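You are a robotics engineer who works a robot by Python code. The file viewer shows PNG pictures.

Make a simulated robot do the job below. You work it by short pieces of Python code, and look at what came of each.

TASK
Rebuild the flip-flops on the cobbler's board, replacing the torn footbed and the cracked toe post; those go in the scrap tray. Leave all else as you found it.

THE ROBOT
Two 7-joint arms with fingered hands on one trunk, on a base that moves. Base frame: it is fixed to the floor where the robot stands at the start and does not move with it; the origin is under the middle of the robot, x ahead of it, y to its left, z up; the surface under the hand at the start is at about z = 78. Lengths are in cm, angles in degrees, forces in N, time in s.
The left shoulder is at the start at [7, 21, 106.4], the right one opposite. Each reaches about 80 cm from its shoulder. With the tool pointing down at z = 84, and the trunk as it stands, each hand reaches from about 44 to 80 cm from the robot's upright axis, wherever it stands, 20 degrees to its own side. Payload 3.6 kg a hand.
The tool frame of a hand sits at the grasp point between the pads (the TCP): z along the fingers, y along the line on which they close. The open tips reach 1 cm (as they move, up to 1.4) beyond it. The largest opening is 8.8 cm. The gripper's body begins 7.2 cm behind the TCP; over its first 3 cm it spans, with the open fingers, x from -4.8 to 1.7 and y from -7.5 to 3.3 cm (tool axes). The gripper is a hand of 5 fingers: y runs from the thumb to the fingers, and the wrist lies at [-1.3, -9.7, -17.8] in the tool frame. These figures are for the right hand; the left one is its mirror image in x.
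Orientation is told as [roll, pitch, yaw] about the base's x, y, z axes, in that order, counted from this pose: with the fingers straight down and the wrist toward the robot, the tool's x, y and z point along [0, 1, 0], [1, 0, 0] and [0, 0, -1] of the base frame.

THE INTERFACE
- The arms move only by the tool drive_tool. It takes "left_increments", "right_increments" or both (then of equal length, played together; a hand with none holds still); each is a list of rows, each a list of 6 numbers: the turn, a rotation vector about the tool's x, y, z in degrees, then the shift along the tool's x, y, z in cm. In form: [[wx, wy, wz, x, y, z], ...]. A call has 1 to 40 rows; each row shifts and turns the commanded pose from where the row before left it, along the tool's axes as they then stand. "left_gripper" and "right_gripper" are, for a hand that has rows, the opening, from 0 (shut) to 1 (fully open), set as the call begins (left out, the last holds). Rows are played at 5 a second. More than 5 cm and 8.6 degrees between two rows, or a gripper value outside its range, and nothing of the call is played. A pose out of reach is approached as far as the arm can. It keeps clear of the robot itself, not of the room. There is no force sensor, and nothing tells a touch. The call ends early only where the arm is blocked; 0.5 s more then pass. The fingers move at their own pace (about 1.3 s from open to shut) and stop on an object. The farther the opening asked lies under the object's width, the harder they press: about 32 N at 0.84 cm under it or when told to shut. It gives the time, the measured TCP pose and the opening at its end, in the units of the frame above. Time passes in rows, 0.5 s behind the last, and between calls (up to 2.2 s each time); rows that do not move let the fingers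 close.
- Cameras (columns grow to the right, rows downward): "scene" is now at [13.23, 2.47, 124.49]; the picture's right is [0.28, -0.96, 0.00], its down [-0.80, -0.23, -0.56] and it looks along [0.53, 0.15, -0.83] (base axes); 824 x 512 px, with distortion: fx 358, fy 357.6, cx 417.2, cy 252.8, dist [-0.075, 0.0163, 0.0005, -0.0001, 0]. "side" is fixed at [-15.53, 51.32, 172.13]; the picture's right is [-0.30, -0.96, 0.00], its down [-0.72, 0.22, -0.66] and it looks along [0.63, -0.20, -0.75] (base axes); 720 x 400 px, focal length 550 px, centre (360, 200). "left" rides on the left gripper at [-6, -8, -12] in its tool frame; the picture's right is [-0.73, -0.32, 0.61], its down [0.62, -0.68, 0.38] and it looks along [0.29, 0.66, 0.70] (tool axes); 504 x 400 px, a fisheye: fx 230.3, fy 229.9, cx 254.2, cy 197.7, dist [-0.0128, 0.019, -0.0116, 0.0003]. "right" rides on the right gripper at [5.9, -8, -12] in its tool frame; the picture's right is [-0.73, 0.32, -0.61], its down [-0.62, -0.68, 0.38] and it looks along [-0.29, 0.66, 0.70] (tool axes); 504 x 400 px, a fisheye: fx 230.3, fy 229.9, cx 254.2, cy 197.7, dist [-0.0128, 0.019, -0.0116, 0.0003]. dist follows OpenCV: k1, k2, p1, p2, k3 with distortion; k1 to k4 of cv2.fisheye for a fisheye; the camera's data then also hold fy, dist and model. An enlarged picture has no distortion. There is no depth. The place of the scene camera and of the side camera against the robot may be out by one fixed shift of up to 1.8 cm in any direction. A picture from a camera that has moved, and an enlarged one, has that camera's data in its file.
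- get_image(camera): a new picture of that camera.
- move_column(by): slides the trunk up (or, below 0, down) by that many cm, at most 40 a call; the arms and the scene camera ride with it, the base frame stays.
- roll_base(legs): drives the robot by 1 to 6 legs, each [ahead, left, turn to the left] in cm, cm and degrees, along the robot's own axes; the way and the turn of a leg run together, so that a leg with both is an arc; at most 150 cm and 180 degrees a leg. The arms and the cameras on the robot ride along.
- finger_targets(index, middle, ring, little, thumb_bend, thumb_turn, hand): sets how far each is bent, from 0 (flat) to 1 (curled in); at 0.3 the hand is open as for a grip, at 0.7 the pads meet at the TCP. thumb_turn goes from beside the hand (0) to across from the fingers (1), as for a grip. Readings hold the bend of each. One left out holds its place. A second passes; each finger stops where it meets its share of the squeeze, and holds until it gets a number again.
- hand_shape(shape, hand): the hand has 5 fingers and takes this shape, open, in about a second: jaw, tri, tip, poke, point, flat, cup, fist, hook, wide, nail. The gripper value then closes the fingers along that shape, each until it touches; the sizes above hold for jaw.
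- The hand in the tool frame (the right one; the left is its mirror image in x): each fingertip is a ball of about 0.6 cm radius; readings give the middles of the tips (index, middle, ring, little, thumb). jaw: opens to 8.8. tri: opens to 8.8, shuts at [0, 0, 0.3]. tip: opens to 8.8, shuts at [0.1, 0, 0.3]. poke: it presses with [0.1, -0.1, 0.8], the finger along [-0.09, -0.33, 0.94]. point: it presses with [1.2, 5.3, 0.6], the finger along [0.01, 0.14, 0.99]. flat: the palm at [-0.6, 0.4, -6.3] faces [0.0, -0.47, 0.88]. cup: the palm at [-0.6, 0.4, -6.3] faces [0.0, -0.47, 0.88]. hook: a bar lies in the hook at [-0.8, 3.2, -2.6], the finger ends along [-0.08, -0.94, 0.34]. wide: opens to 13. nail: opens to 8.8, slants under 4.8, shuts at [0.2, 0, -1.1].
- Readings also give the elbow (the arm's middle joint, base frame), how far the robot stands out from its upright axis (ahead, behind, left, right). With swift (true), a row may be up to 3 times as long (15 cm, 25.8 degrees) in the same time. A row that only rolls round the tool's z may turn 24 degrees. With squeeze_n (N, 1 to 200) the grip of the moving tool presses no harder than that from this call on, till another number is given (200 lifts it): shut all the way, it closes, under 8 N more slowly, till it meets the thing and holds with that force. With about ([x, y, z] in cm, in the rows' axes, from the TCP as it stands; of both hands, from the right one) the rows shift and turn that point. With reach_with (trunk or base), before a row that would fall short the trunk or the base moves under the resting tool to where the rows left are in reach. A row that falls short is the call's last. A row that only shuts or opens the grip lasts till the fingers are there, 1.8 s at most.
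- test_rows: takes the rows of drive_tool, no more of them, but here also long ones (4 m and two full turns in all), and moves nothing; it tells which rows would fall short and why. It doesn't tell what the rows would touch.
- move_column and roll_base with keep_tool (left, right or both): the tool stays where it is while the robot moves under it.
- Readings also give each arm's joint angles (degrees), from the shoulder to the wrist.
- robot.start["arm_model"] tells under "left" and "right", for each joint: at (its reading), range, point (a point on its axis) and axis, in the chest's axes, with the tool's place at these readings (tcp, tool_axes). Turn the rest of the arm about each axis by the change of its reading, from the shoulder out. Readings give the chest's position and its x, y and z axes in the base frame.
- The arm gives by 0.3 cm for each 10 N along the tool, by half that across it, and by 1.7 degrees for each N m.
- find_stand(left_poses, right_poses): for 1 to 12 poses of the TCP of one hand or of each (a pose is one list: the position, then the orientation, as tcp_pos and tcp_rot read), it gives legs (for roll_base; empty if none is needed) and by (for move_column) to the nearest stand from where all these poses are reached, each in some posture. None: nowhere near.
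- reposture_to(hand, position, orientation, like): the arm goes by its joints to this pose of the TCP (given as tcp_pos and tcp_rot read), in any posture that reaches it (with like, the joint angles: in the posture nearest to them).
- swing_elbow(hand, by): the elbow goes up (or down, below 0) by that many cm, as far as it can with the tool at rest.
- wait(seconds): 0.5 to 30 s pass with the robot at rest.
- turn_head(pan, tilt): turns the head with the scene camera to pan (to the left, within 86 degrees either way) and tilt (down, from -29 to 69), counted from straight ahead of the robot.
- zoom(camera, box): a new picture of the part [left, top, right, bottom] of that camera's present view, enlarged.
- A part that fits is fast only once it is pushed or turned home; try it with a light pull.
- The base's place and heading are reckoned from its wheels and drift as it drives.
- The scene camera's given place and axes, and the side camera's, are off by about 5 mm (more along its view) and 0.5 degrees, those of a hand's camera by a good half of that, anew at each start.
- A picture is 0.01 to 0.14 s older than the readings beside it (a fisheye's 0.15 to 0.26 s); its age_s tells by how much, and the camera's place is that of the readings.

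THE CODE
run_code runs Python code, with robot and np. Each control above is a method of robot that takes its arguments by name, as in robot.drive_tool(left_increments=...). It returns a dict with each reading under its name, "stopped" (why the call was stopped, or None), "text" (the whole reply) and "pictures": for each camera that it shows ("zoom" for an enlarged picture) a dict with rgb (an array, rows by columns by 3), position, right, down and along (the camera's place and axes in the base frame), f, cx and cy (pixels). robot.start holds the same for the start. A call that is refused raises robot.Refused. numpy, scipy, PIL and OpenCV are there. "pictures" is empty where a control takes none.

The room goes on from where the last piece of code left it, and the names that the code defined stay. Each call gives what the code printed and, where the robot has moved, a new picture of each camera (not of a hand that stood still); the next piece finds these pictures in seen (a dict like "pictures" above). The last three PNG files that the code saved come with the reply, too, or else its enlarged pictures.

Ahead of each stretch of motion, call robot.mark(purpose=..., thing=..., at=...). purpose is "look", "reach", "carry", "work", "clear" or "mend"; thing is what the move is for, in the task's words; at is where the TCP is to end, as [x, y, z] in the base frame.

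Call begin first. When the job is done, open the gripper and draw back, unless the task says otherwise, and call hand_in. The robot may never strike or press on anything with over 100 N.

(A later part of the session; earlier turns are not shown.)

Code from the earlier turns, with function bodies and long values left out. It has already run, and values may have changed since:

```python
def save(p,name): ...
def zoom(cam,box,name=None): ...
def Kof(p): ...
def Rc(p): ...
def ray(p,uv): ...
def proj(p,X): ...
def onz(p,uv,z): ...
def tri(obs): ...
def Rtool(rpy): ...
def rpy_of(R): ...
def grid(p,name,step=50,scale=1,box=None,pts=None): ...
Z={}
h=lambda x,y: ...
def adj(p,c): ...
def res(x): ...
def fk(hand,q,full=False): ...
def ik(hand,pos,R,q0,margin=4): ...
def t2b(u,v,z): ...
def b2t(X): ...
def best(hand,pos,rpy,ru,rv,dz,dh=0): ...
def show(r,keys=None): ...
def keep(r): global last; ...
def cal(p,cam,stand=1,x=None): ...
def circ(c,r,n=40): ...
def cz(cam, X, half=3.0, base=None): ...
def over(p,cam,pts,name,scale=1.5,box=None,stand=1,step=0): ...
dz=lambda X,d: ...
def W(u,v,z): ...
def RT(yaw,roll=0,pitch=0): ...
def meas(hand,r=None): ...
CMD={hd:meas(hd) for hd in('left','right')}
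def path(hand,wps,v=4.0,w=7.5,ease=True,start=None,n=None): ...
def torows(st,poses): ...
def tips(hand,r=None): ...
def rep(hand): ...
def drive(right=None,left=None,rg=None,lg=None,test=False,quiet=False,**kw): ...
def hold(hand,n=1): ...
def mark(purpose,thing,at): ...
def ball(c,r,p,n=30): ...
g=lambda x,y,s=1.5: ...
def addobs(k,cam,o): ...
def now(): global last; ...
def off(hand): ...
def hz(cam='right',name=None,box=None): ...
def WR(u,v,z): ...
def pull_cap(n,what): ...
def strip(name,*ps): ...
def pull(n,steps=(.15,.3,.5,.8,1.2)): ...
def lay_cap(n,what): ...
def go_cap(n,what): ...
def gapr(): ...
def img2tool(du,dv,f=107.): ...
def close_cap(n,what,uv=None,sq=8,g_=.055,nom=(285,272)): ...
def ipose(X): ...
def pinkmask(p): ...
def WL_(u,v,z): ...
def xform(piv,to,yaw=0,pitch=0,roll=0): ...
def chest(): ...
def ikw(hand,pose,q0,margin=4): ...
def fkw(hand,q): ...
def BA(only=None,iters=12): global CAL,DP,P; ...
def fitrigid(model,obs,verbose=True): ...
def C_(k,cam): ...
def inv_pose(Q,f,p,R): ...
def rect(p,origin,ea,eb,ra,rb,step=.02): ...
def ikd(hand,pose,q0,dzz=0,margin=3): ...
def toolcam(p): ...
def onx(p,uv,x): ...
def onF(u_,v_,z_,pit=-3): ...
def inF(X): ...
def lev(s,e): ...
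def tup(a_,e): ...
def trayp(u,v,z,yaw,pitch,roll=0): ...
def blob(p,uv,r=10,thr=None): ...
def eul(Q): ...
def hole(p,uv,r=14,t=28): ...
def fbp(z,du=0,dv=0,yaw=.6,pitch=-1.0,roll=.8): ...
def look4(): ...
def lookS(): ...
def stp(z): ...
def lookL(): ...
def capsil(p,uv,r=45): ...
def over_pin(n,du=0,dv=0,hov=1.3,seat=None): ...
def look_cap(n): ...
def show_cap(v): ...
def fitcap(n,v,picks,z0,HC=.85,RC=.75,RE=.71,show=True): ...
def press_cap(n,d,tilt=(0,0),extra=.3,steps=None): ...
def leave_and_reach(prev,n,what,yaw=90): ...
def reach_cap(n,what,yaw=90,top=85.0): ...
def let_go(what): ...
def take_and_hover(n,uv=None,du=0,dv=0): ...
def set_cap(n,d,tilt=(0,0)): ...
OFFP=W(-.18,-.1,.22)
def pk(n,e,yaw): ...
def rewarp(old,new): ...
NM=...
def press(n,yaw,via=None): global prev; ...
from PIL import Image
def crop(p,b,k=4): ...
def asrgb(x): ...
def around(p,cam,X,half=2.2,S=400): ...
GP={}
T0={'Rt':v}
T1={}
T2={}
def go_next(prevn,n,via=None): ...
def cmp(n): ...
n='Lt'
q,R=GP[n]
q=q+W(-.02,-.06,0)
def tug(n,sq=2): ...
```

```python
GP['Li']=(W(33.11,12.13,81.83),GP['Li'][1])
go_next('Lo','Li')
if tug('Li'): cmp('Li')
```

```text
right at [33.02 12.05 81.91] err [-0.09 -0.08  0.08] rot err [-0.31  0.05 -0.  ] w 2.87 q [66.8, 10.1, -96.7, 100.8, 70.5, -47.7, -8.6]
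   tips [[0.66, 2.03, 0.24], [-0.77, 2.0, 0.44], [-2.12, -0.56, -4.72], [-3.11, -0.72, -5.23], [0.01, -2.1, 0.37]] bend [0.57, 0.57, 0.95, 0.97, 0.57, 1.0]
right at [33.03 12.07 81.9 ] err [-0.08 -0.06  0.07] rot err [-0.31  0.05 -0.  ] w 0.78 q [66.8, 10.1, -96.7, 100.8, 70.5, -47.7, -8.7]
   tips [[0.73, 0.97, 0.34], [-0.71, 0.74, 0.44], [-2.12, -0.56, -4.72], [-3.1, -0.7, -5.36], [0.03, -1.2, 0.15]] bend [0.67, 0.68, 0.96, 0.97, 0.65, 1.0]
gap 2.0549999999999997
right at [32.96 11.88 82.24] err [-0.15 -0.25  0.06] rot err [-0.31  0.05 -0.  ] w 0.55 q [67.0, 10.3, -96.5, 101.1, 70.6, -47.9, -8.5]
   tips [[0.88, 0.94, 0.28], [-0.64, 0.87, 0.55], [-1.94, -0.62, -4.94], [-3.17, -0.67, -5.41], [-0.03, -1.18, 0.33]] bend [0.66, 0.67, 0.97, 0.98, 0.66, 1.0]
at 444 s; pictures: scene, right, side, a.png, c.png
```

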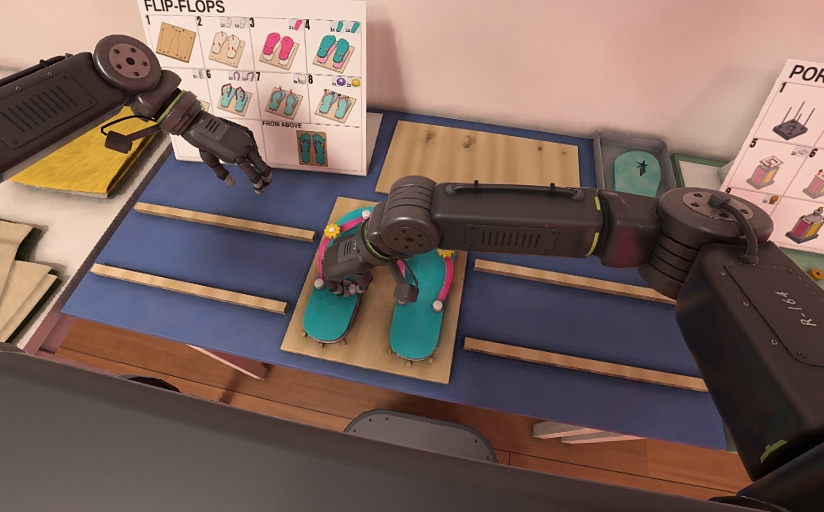

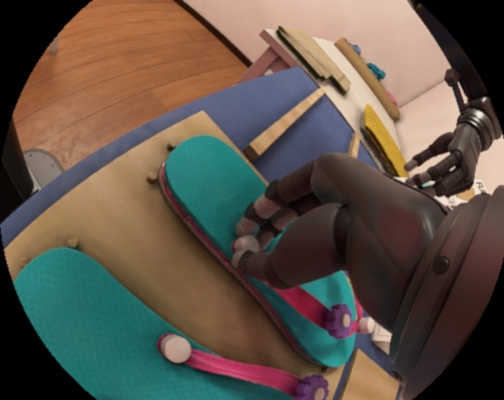

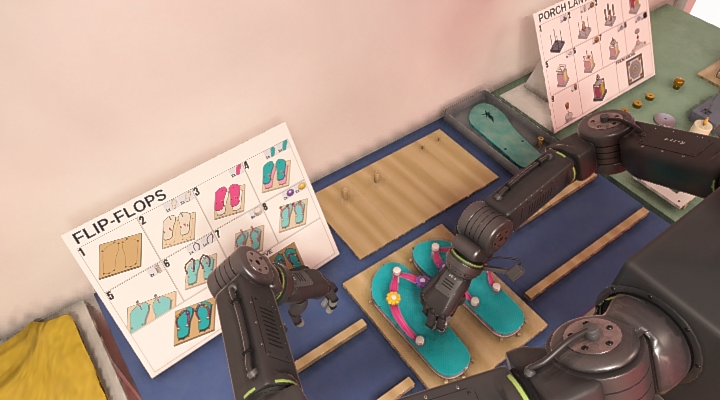

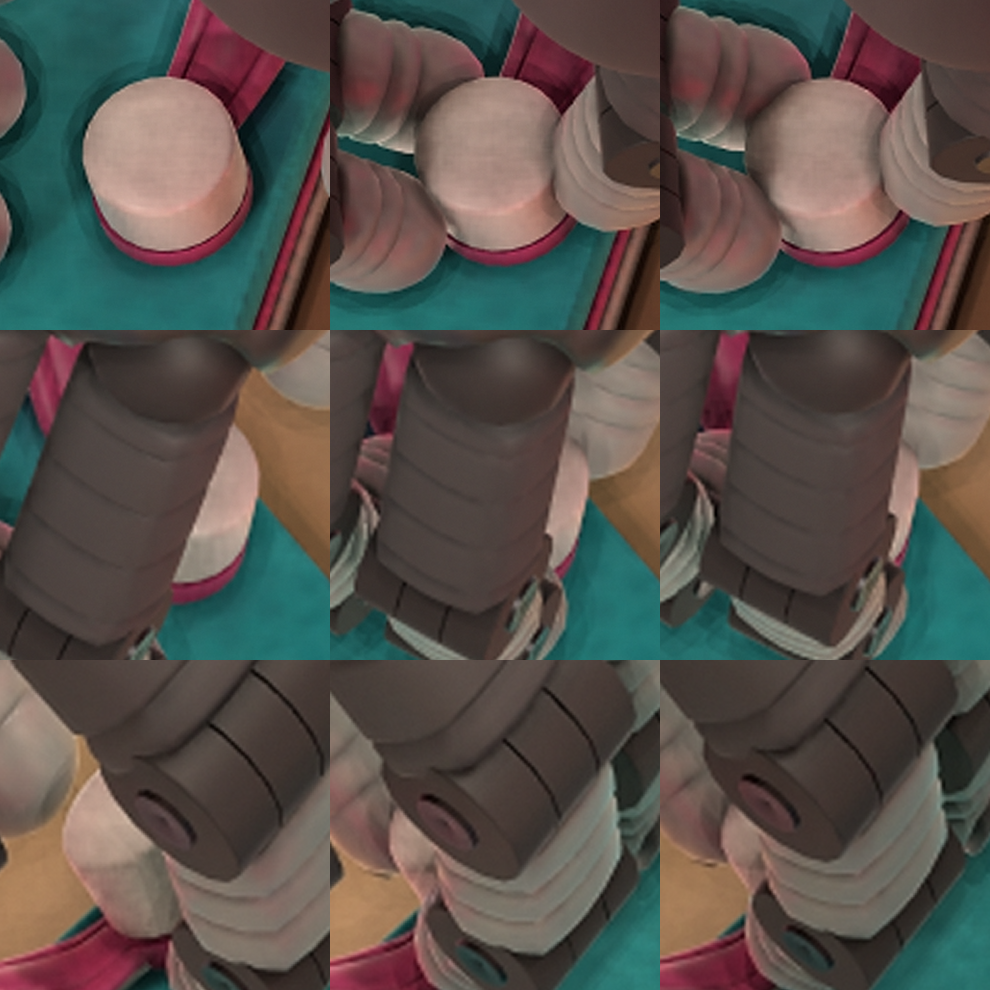

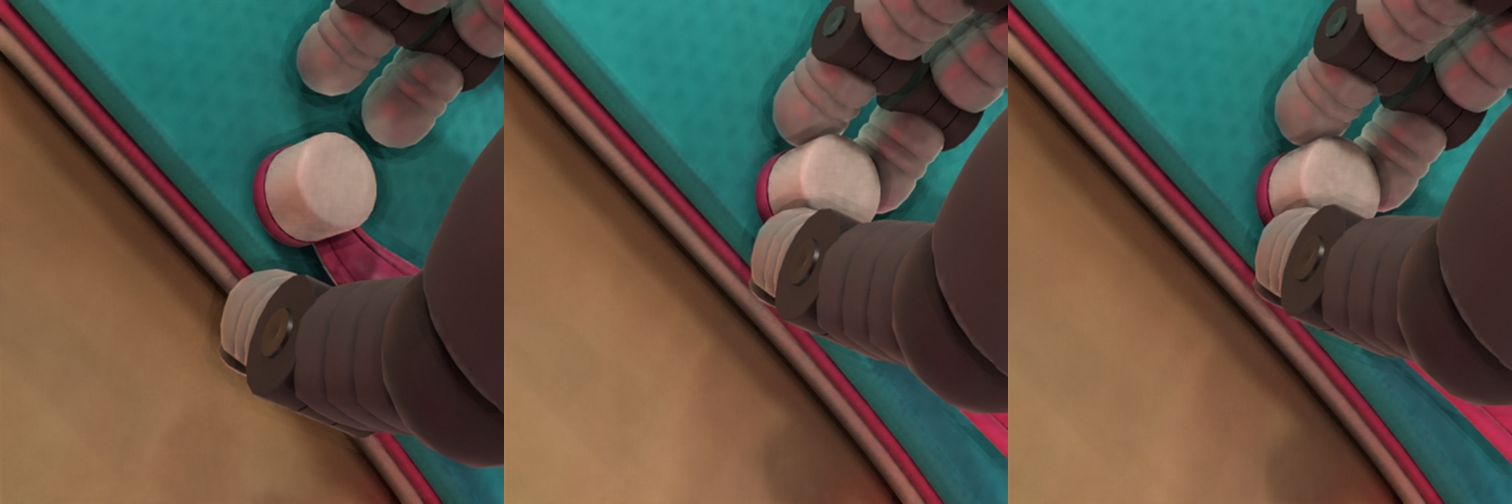

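```python
go_next('Li','Ri')
if tug('Ri'): cmp('Ri')
```

```text
right at [32.86  4.03 82.08] err [-0.24 -0.16  0.22] rot err [0.02 0.32 0.  ] w 2.71 q [67.9, 24.3, -97.6, 110.5, 77.9, -46.7, -21.3]
   tips [[0.72, 2.07, 0.38], [-0.72, 1.95, 0.49], [-1.93, -0.59, -4.71], [-2.88, -0.63, -5.27], [0.01, -2.19, 0.3]] bend [0.56, 0.57, 0.95, 0.96, 0.58, 1.0]
right at [32.89  4.02 82.09] err [-0.21 -0.17  0.23] rot err [0.02 0.32 0.  ] w 0.62 q [68.0, 24.3, -97.6, 110.5, 77.9, -46.7, -21.3]
   tips [[0.7, 0.7, 0.41], [-0.7, 0.89, 0.33], [-2.13, -0.63, -4.84], [-3.05, -0.67, -5.23], [-0.01, -1.23, 0.32]] bend [0.67, 0.66, 0.96, 0.97, 0.66, 1.0]
gap 2.025
right at [32.88  4.12 82.29] err [-0.22 -0.07  0.08] rot err [-0.08  0.29  0.  ] w 0.65 q [68.2, 24.4, -97.4, 110.7, 78.1, -46.9, -21.1]
   tips [[0.79, 0.86, 0.25], [-0.7, 0.89, 0.33], [-2.05, -0.62, -4.87], [-3.14, -0.63, -5.34], [-0.01, -1.23, 0.32]] bend [0.68, 0.66, 0.97, 0.98, 0.66, 1.0]
at 450 s; pictures: scene, right, side, a.png, c.png
```

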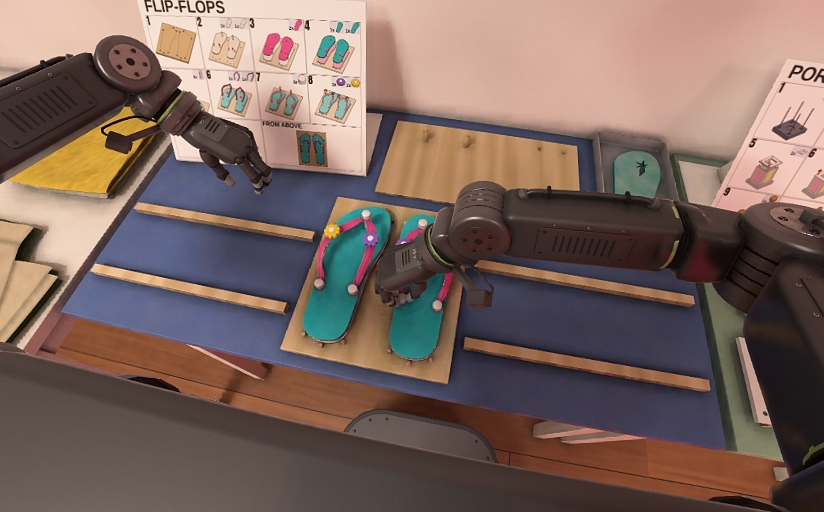

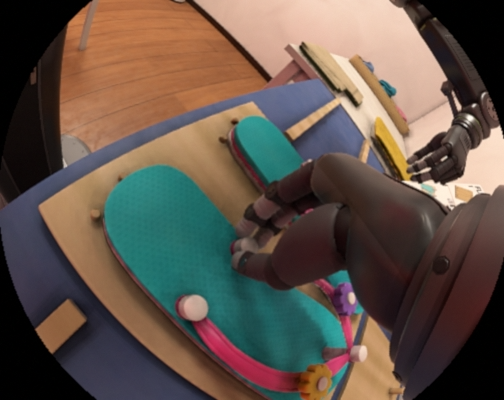

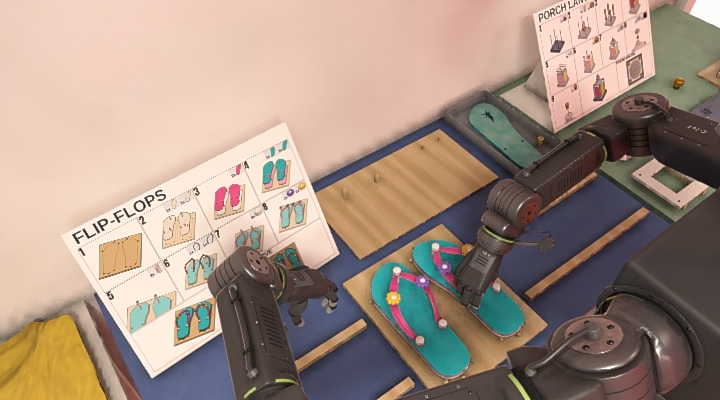

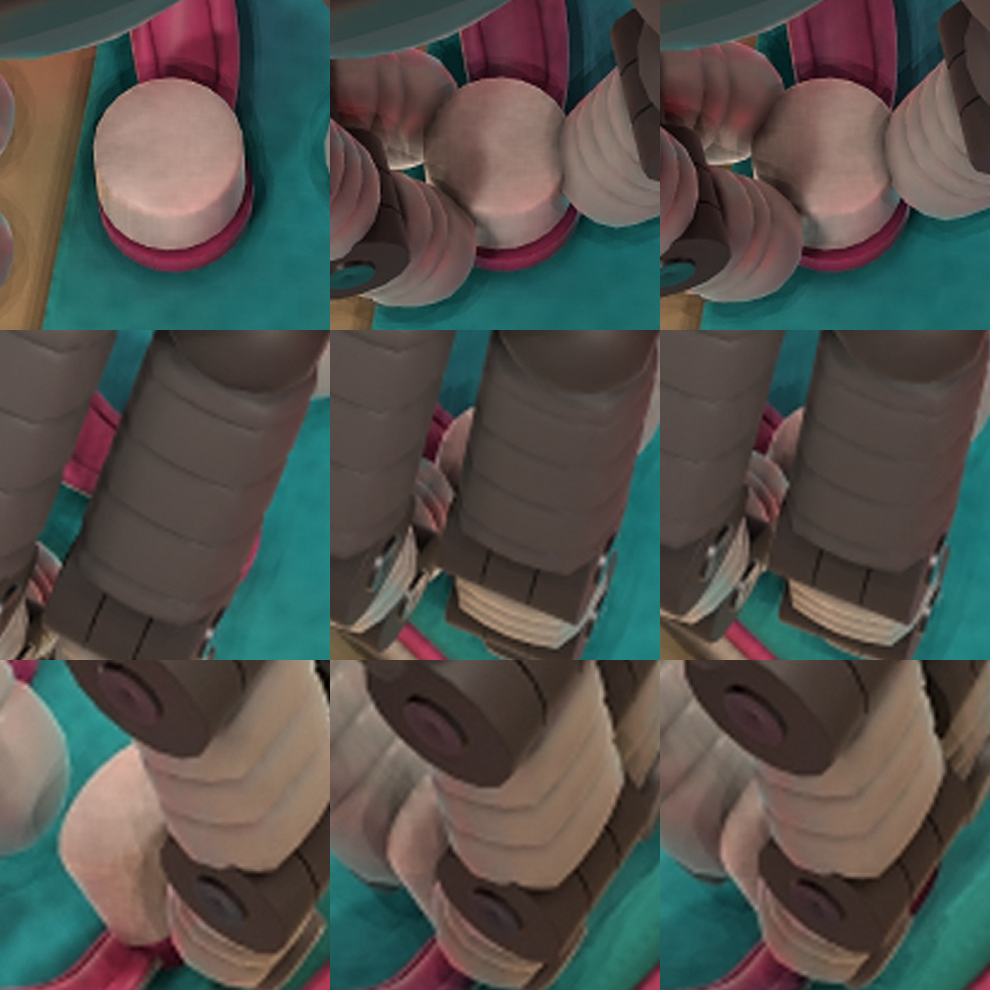

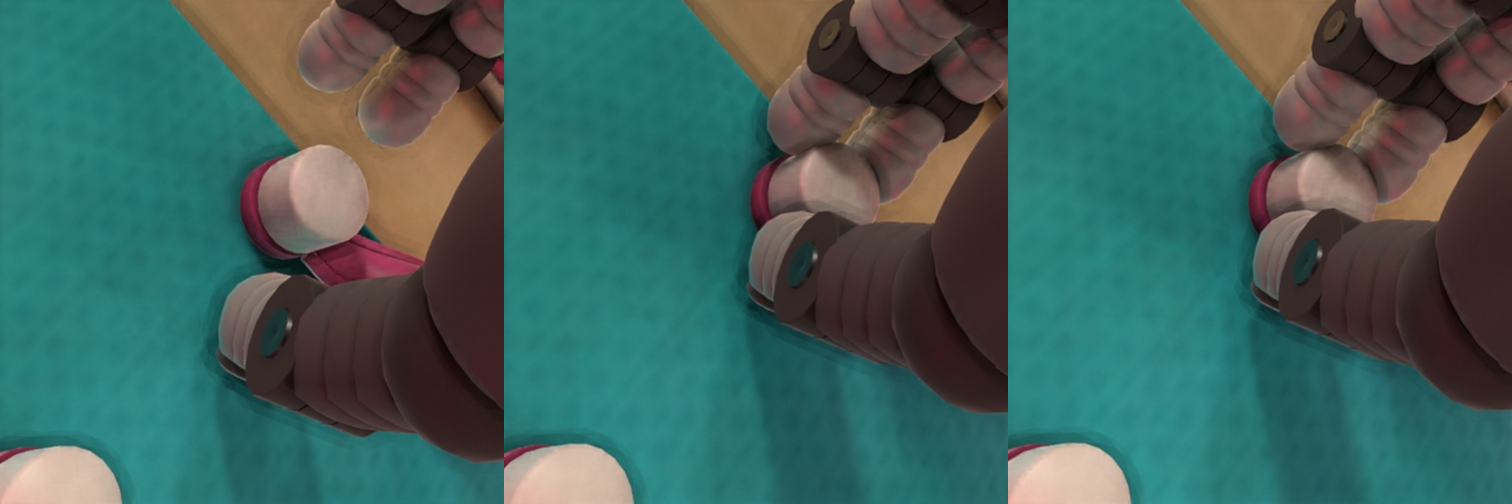

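```python
GP['Ro']=(dz(GP['Ro'][0],-.04),GP['Ro'][1])
go_next('Ri','Ro')
if tug('Ro'): cmp('Ro')
```

```text
right at [32.82 -1.39 81.99] err [-0.19 -0.1   0.17] rot err [0.08 0.12 0.1 ] w 2.64 q [66.7, 35.3, -97.3, 118.0, 74.8, -45.5, -19.3]
   tips [[0.87, 2.14, 0.33], [-0.73, 2.07, 0.39], [-2.06, -0.62, -4.69], [-3.04, -0.73, -5.21], [0.02, -2.1, 0.29]] bend [0.57, 0.56, 0.95, 0.96, 0.59, 1.0]
right at [32.81 -1.4  81.97] err [-0.2  -0.11  0.15] rot err [0.1  0.02 0.1 ] w 0.47 q [66.7, 35.3, -97.3, 118.0, 74.8, -45.5, -19.4]
   tips [[0.75, 0.7, 0.44], [-0.83, 0.7, 0.39], [-2.06, -0.62, -4.69], [-3.14, -0.74, -5.33], [-0.01, -1.34, 0.29]] bend [0.68, 0.68, 0.96, 0.97, 0.66, 1.0]
gap 2.04
right at [32.84 -1.39 82.17] err [-0.17 -0.1   0.  ] rot err [0.1  0.02 0.1 ] w 0.48 q [68.3, 35.4, -98.3, 118.5, 75.4, -44.9, -18.8]
   tips [[0.81, 0.84, 0.42], [-0.84, 0.76, 0.44], [-2.14, -0.65, -4.97], [-3.08, -0.73, -5.37], [-0.01, -1.34, 0.29]] bend [0.67, 0.68, 0.97, 0.98, 0.65, 1.0]
at 455 s; pictures: scene, right, side, a.png, c.png
```

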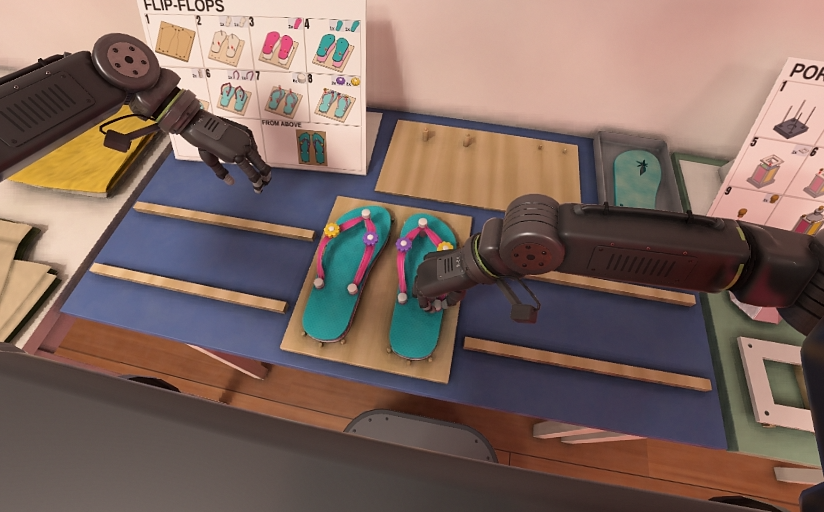

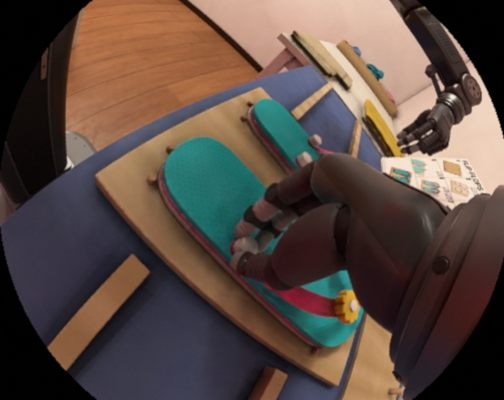

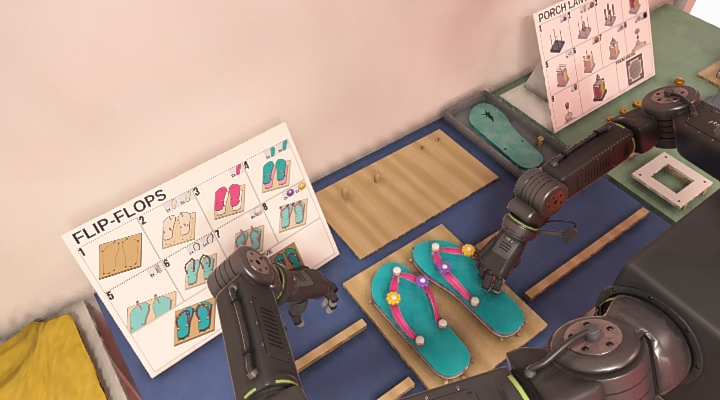

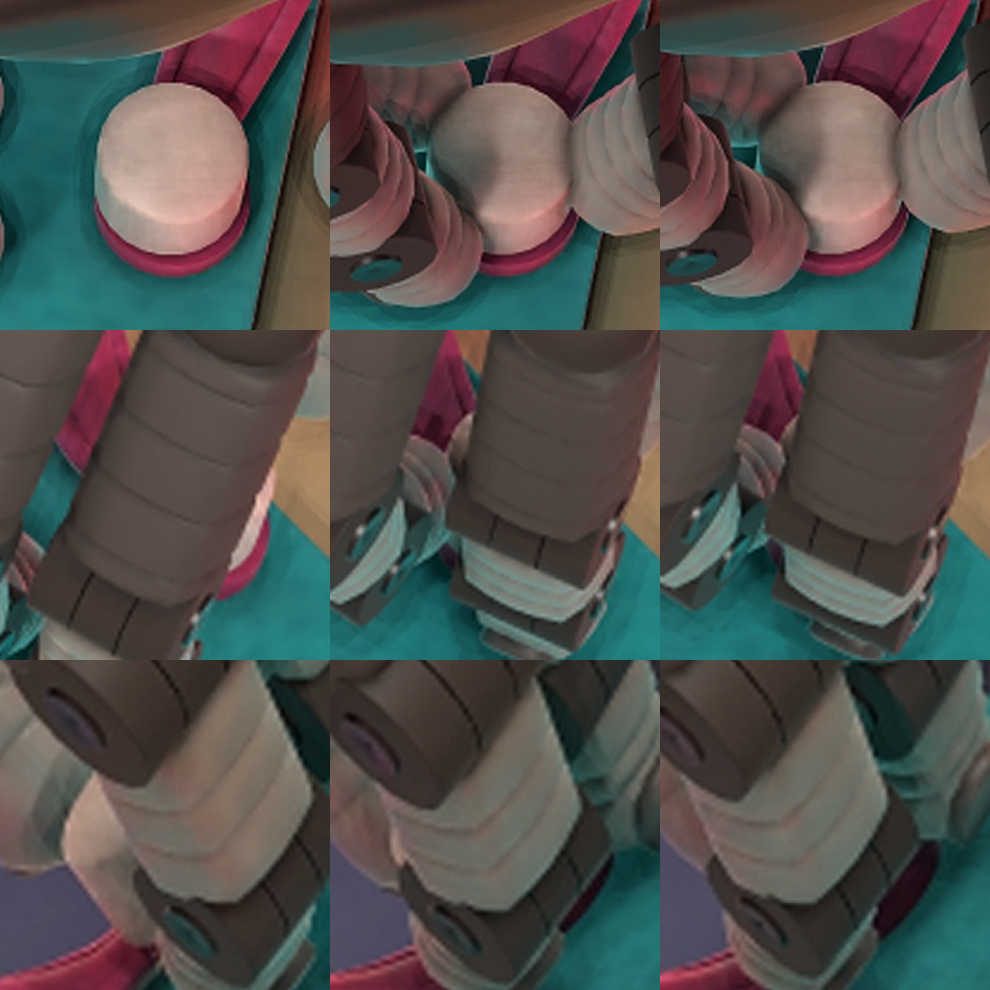

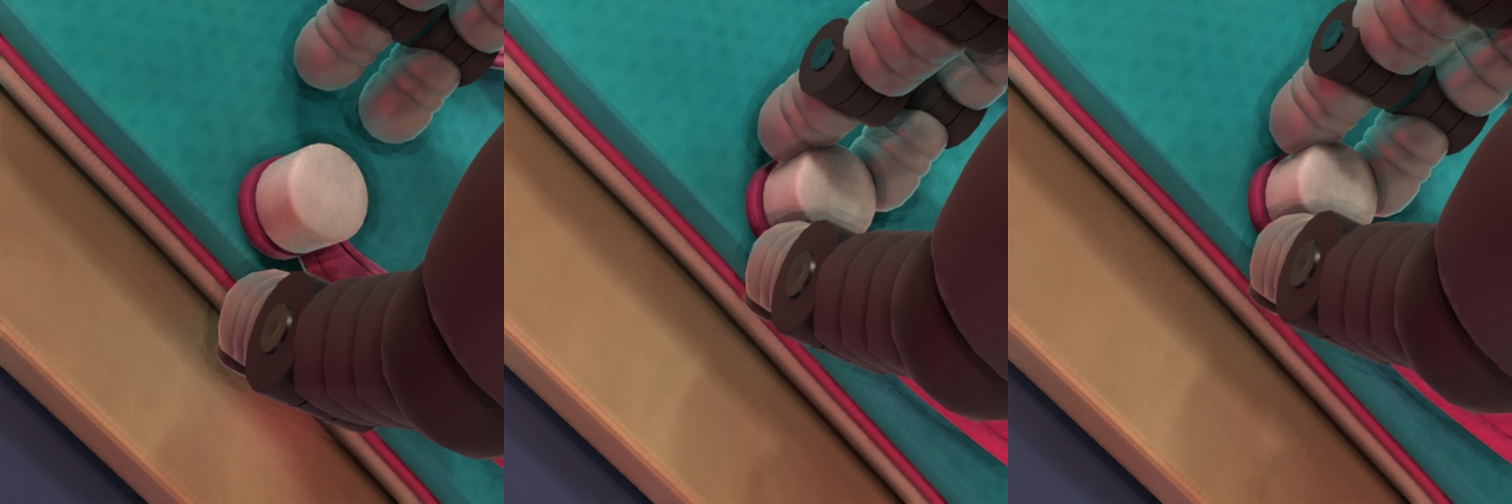

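```python
FL={'Ly':W(40.95,17.2,85.0),'Lp':W(40.53,10.65,85.0),'Rp':W(40.54,5.36,85.0),'Ry':W(40.96,-1.19,85.0)}
for cam,key,fn in(('scene','s2A','a.png'),('side','d2A','b.png')):
    r1=[];r2=[]
    for n,X in FL.items():
        z=cz(cam,X,3.0); o=around(Z[key],cam,X,2.4,350)[0]
        r1.append(o if o is not None else np.zeros((350,350,3),np.uint8)); r2.append(around(z,cam,X,2.4,350)[0])
    Image.fromarray(np.vstack([np.hstack(r1),np.hstack(r2)])).save(fn)
strip('c.png',*[around(cz('left',X,3.0),'left',X,2.6,380)[0] for X in FL.values()])
```

```text
at 455 s; pictures: a.png, b.png, c.png
```

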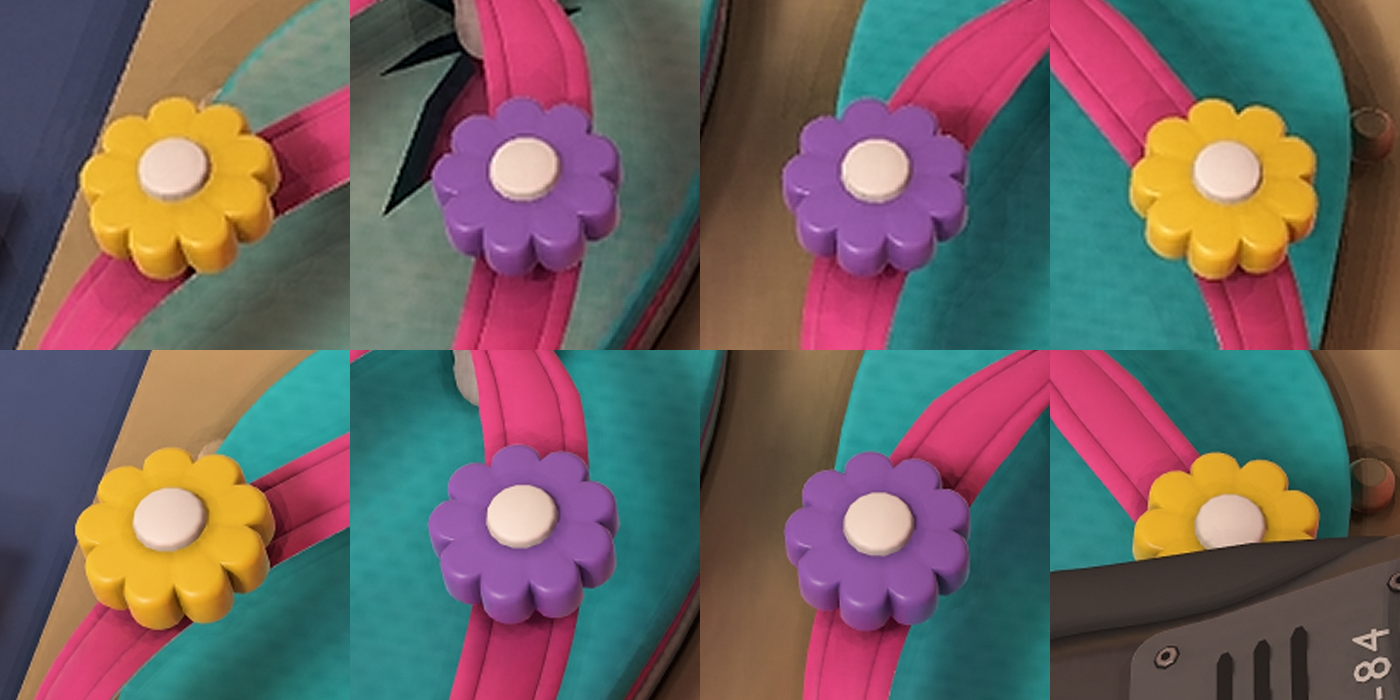

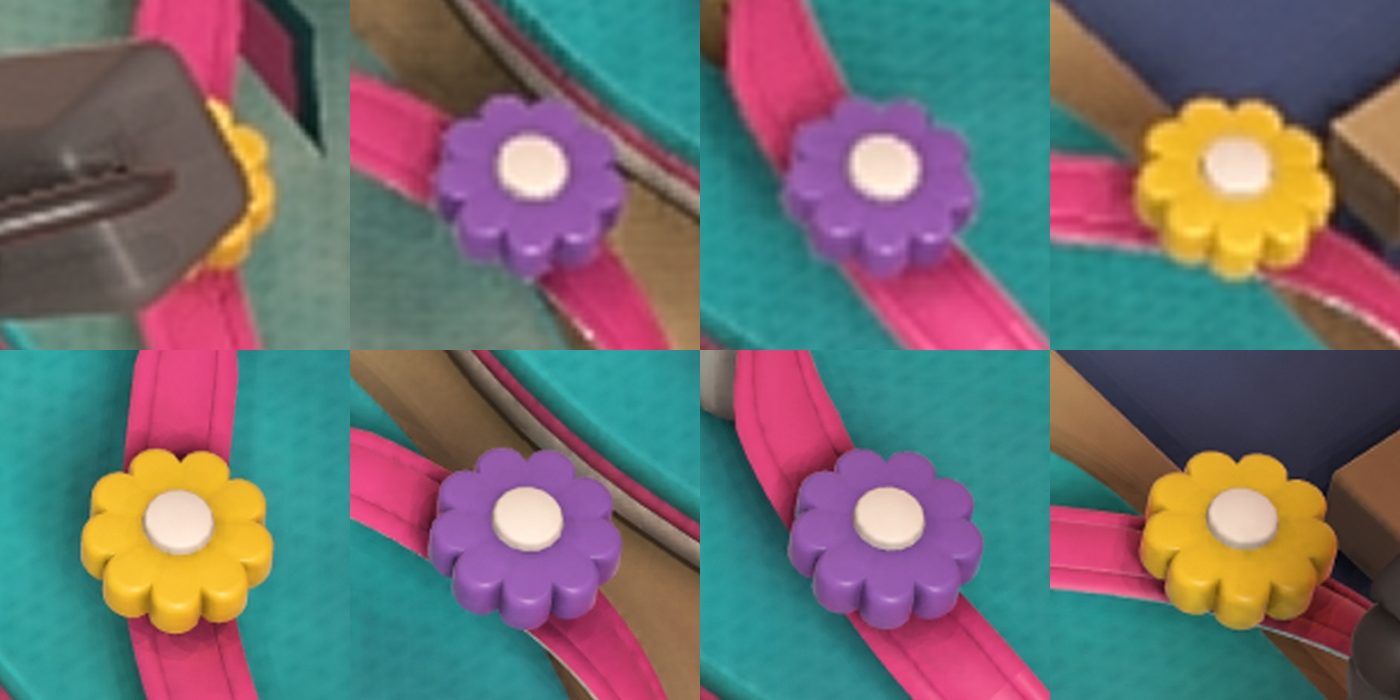

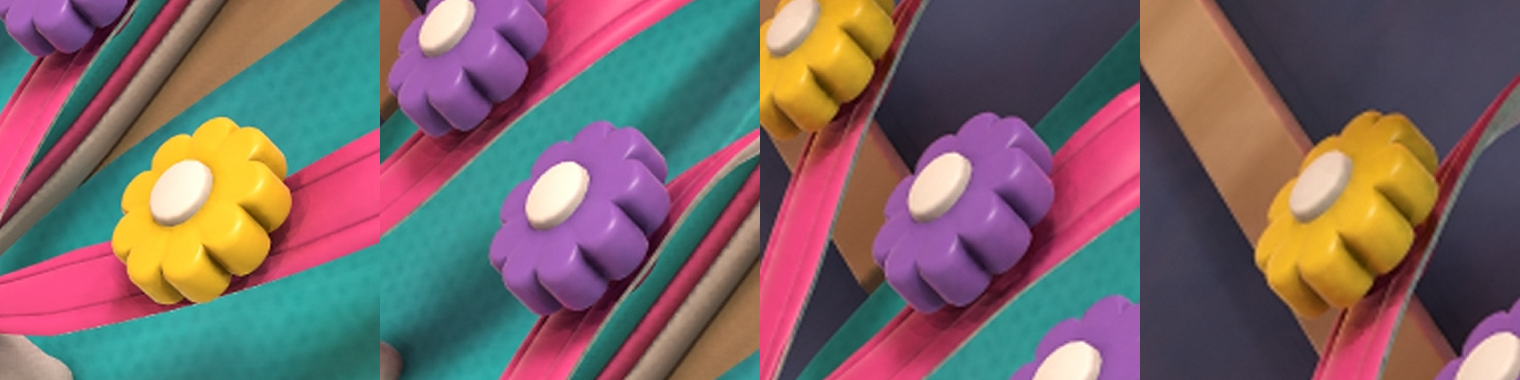

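```python
p,R=CMD['right']; end=W(38,-17,93)
mark('clear','flip-flops',end+OFFP)
a0=(dz(p,.15),R); a1=(dz(p,1.5),R)
pp=[(p,R),a0]+path('right',[a1,(W(33.6,-4.5,88.5),RT(96)),(end,RT(80))],start=a0,v=3.6)
t=drive(right=pp,test=True)
for q_,_ in pp: print(b2t(q_).round(1))
```

```text
every row is in reach
right fingertips at the last pose, as now bent (base frame): [[40.3, -3.4, 92.8], [41.9, -3.1, 92.8], [43.4, -4.3, 98.1], [44.4, -4.3, 98.6], [41.4, -5.3, 92.9]]
[33.  -1.3 82.2]
[33.  -1.3 82.3]
[33.  -1.3 84.2]
[33.3 -3.3 87.4]
[33.9 -5.8 89.4]
[34.8 -8.5 91. ]
[ 35.9 -11.7  92.2]
[ 37.3 -15.2  92.9]
[ 38. -17.  93.]
at 455 s; pictures: scene, side
```

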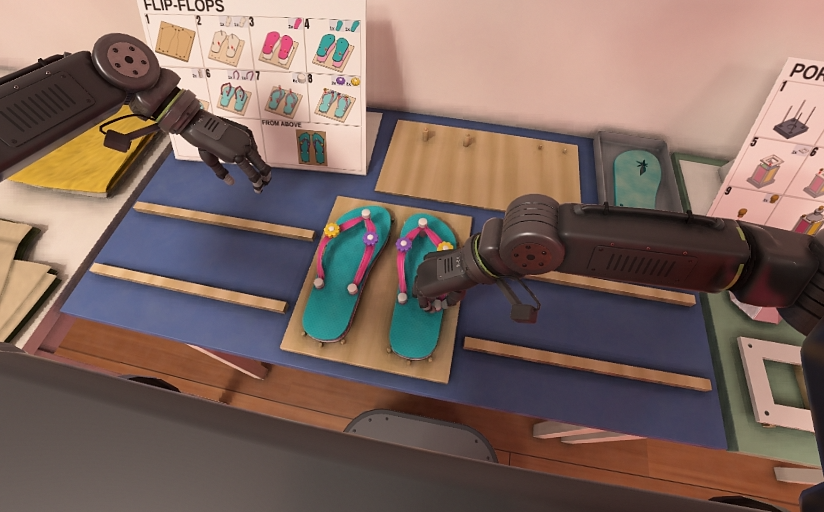

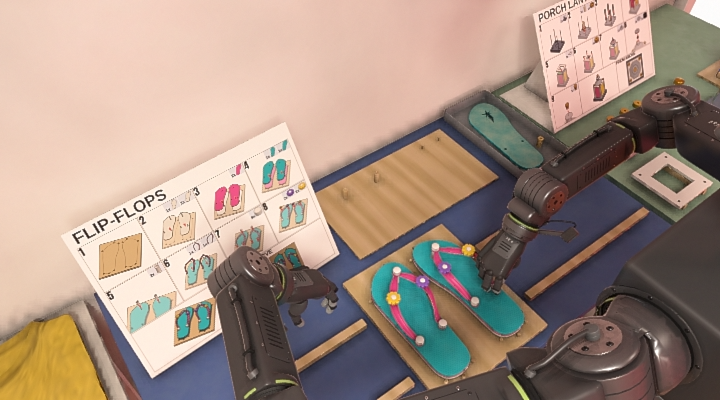

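```python
mark('clear','flip-flops',end+OFFP)
drive(right=[(p,R),(dz(p,.3),R),(dz(p,1.4),R),(dz(p,2.8),R)],rg=.33,quiet=True)
pp=path('right',[(W(33.8,-5.5,89.0),RT(95)),(end,RT(80))],v=3.8)
lp,lR=CMD['left']
pl=path('left',[(W(42,33,93),lR)],n=len(pp))
drive(right=pp,left=pl,rg=1,lg=1,squeeze_n=200)
zs=cz('scene',W(36,8,81),16); zd=cz('side',W(36,8,81),16); zt=cz('side',W(64,-36,79),14)
save(zs,'a.png'); save(zd,'b.png'); save(zt,'c.png')
```

```text
right at [ 37.7  -17.22  93.27] err [-0.3  -0.22  0.27] rot err [ 0.18 -0.13 -0.1 ] w 8.53 q [77.9, 68.0, -87.6, 129.1, 94.8, -51.0, -23.7]
   tips [[0.65, 4.81, 0.17], [-0.78, 5.03, 0.33], [-2.06, -0.57, -4.68], [-3.01, -0.72, -5.18], [-0.08, -4.94, 0.06]] bend [0.31, 0.3, 0.95, 0.96, 0.33, 0.97]
left at [41.98 32.97 93.08] err [-0.02 -0.03  0.08] rot err [-0.1  0.1  0.1] w 8.59 q [59.6, 78.4, -64.4, 95.5, 120.1, -77.5, -79.5]
   tips [[-0.81, 4.93, 0.25], [0.71, 4.94, 0.41], [2.15, -0.67, -4.78], [2.93, -0.74, -5.19], [0.03, -5.05, 0.09]] bend [0.31, 0.3, 0.95, 0.96, 0.3, 0.97]
at 459 s; pictures: scene, right, left, side, a.png, b.png, c.png
```

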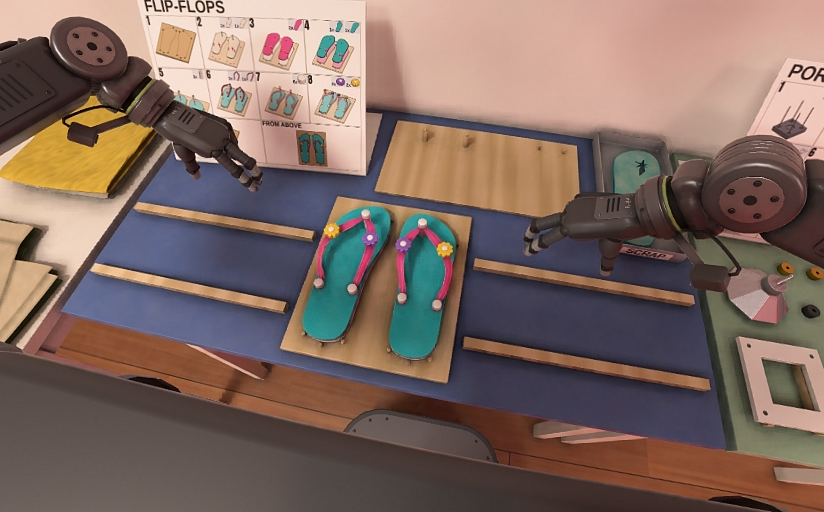

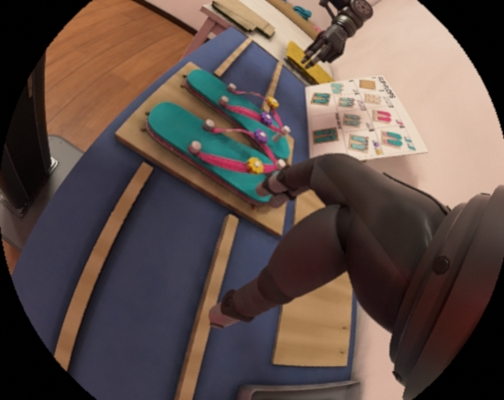

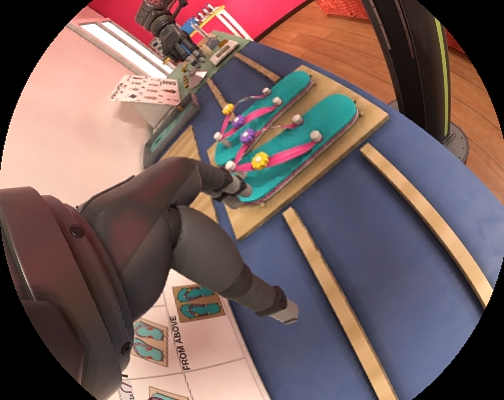

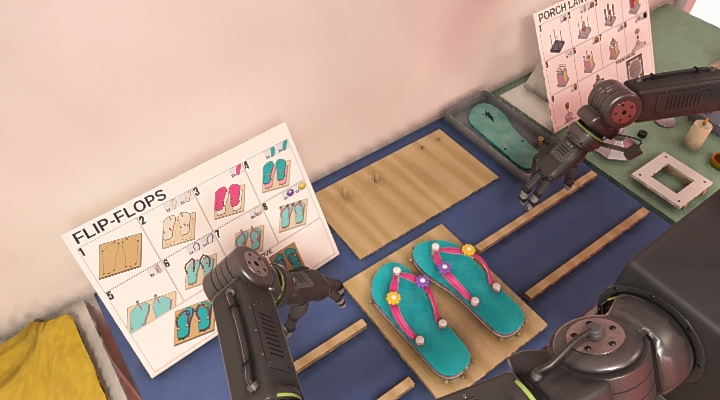

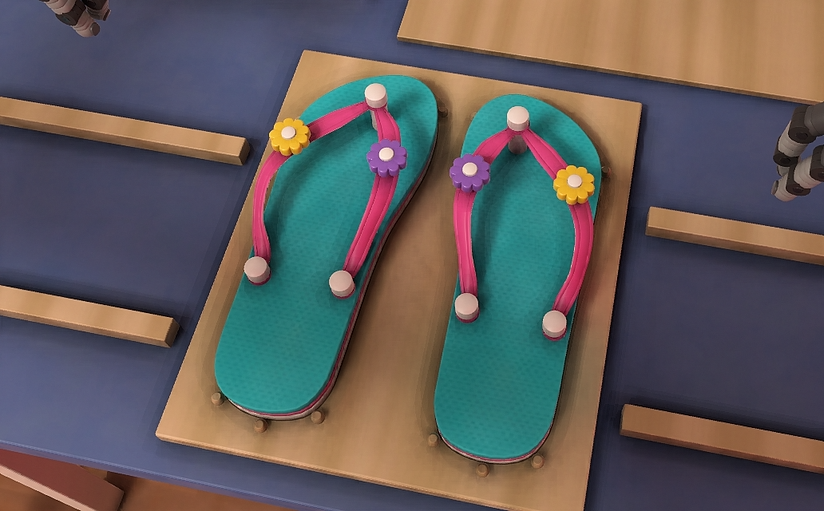

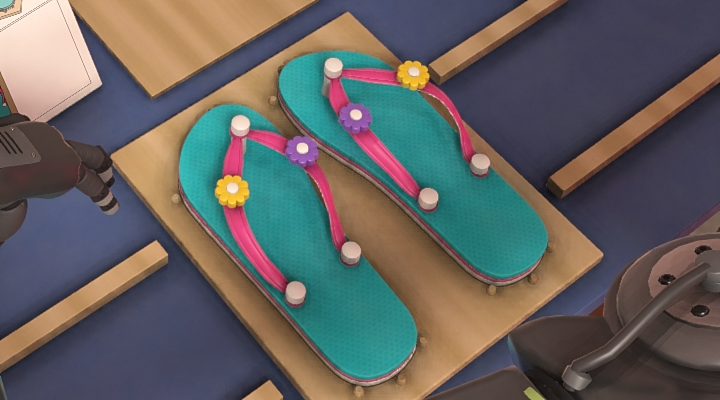

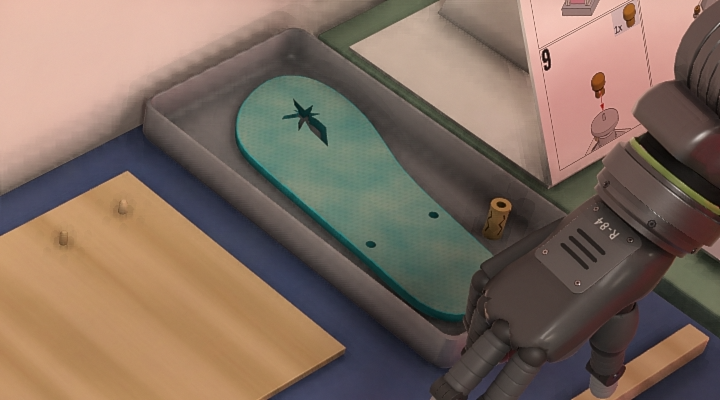

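```python
a=robot.start['pictures']['side']['rgb']; b=robot.get_image(camera='side')['pictures']['side']['rgb']
Image.fromarray(np.vstack([a,b])).resize((1080,1200)).save('a.png')
save(cz('left',W(34,14,81),11),'b.png'); save(cz('right',W(34,2,81),11),'c.png')
```

```text
at 459 s; pictures: a.png, b.png, c.png
```

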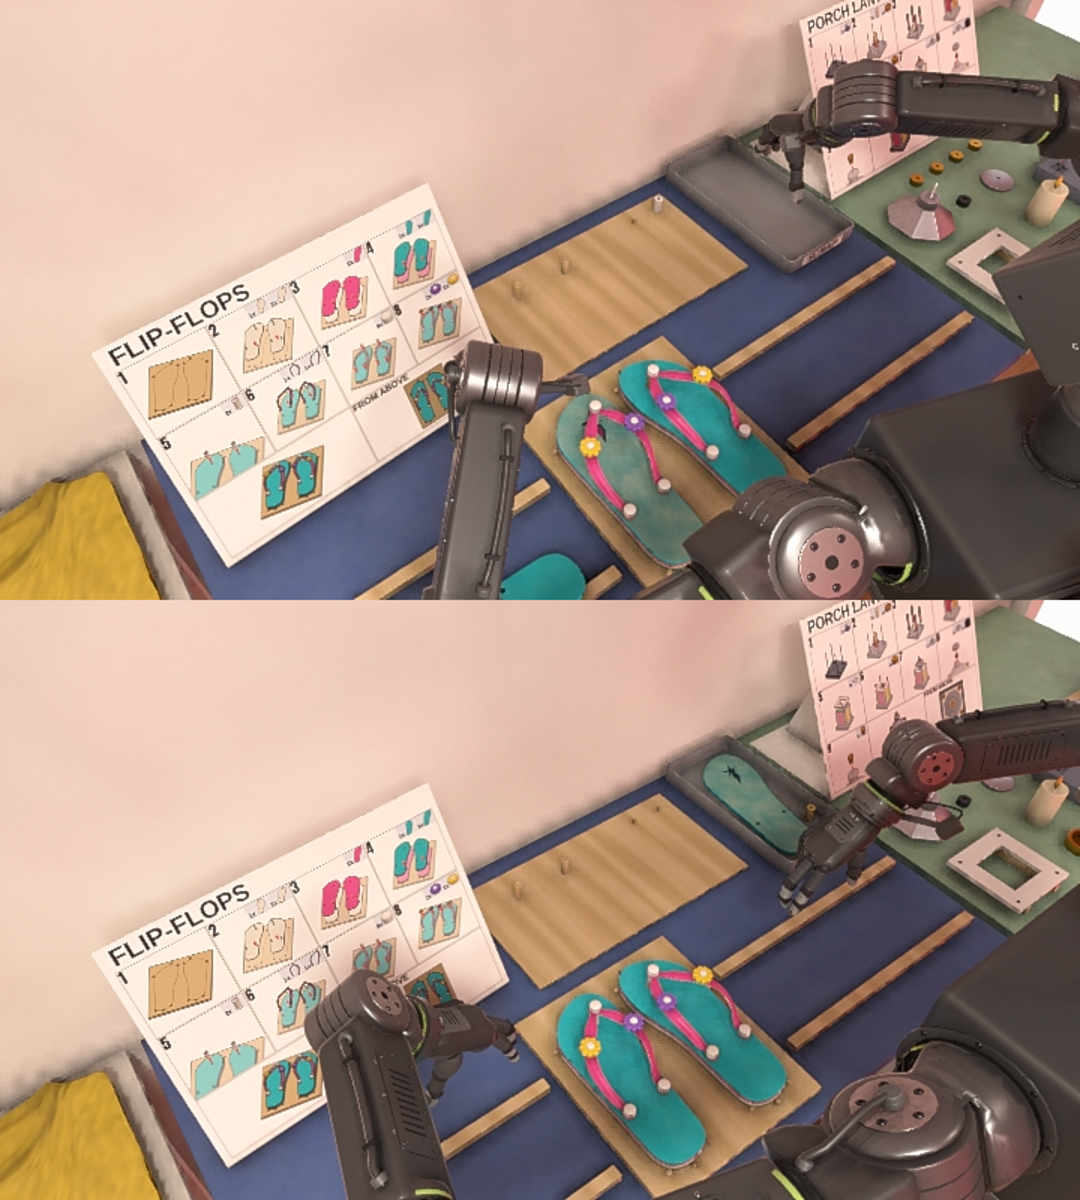

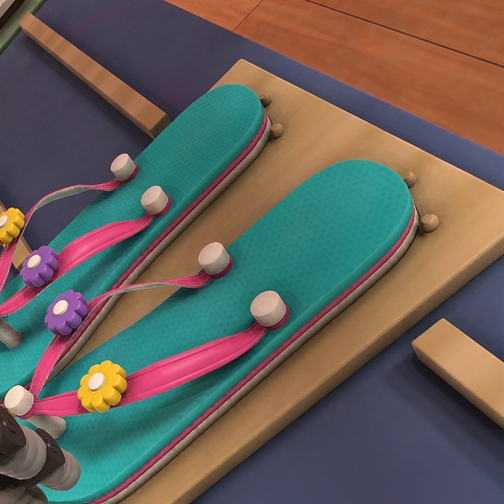

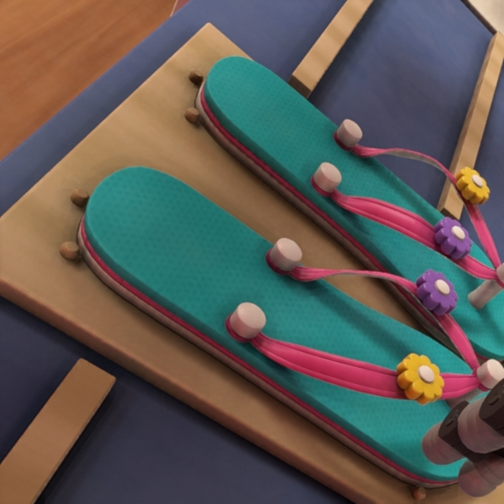

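Request:
hand_in()

```text
Handed in.
```

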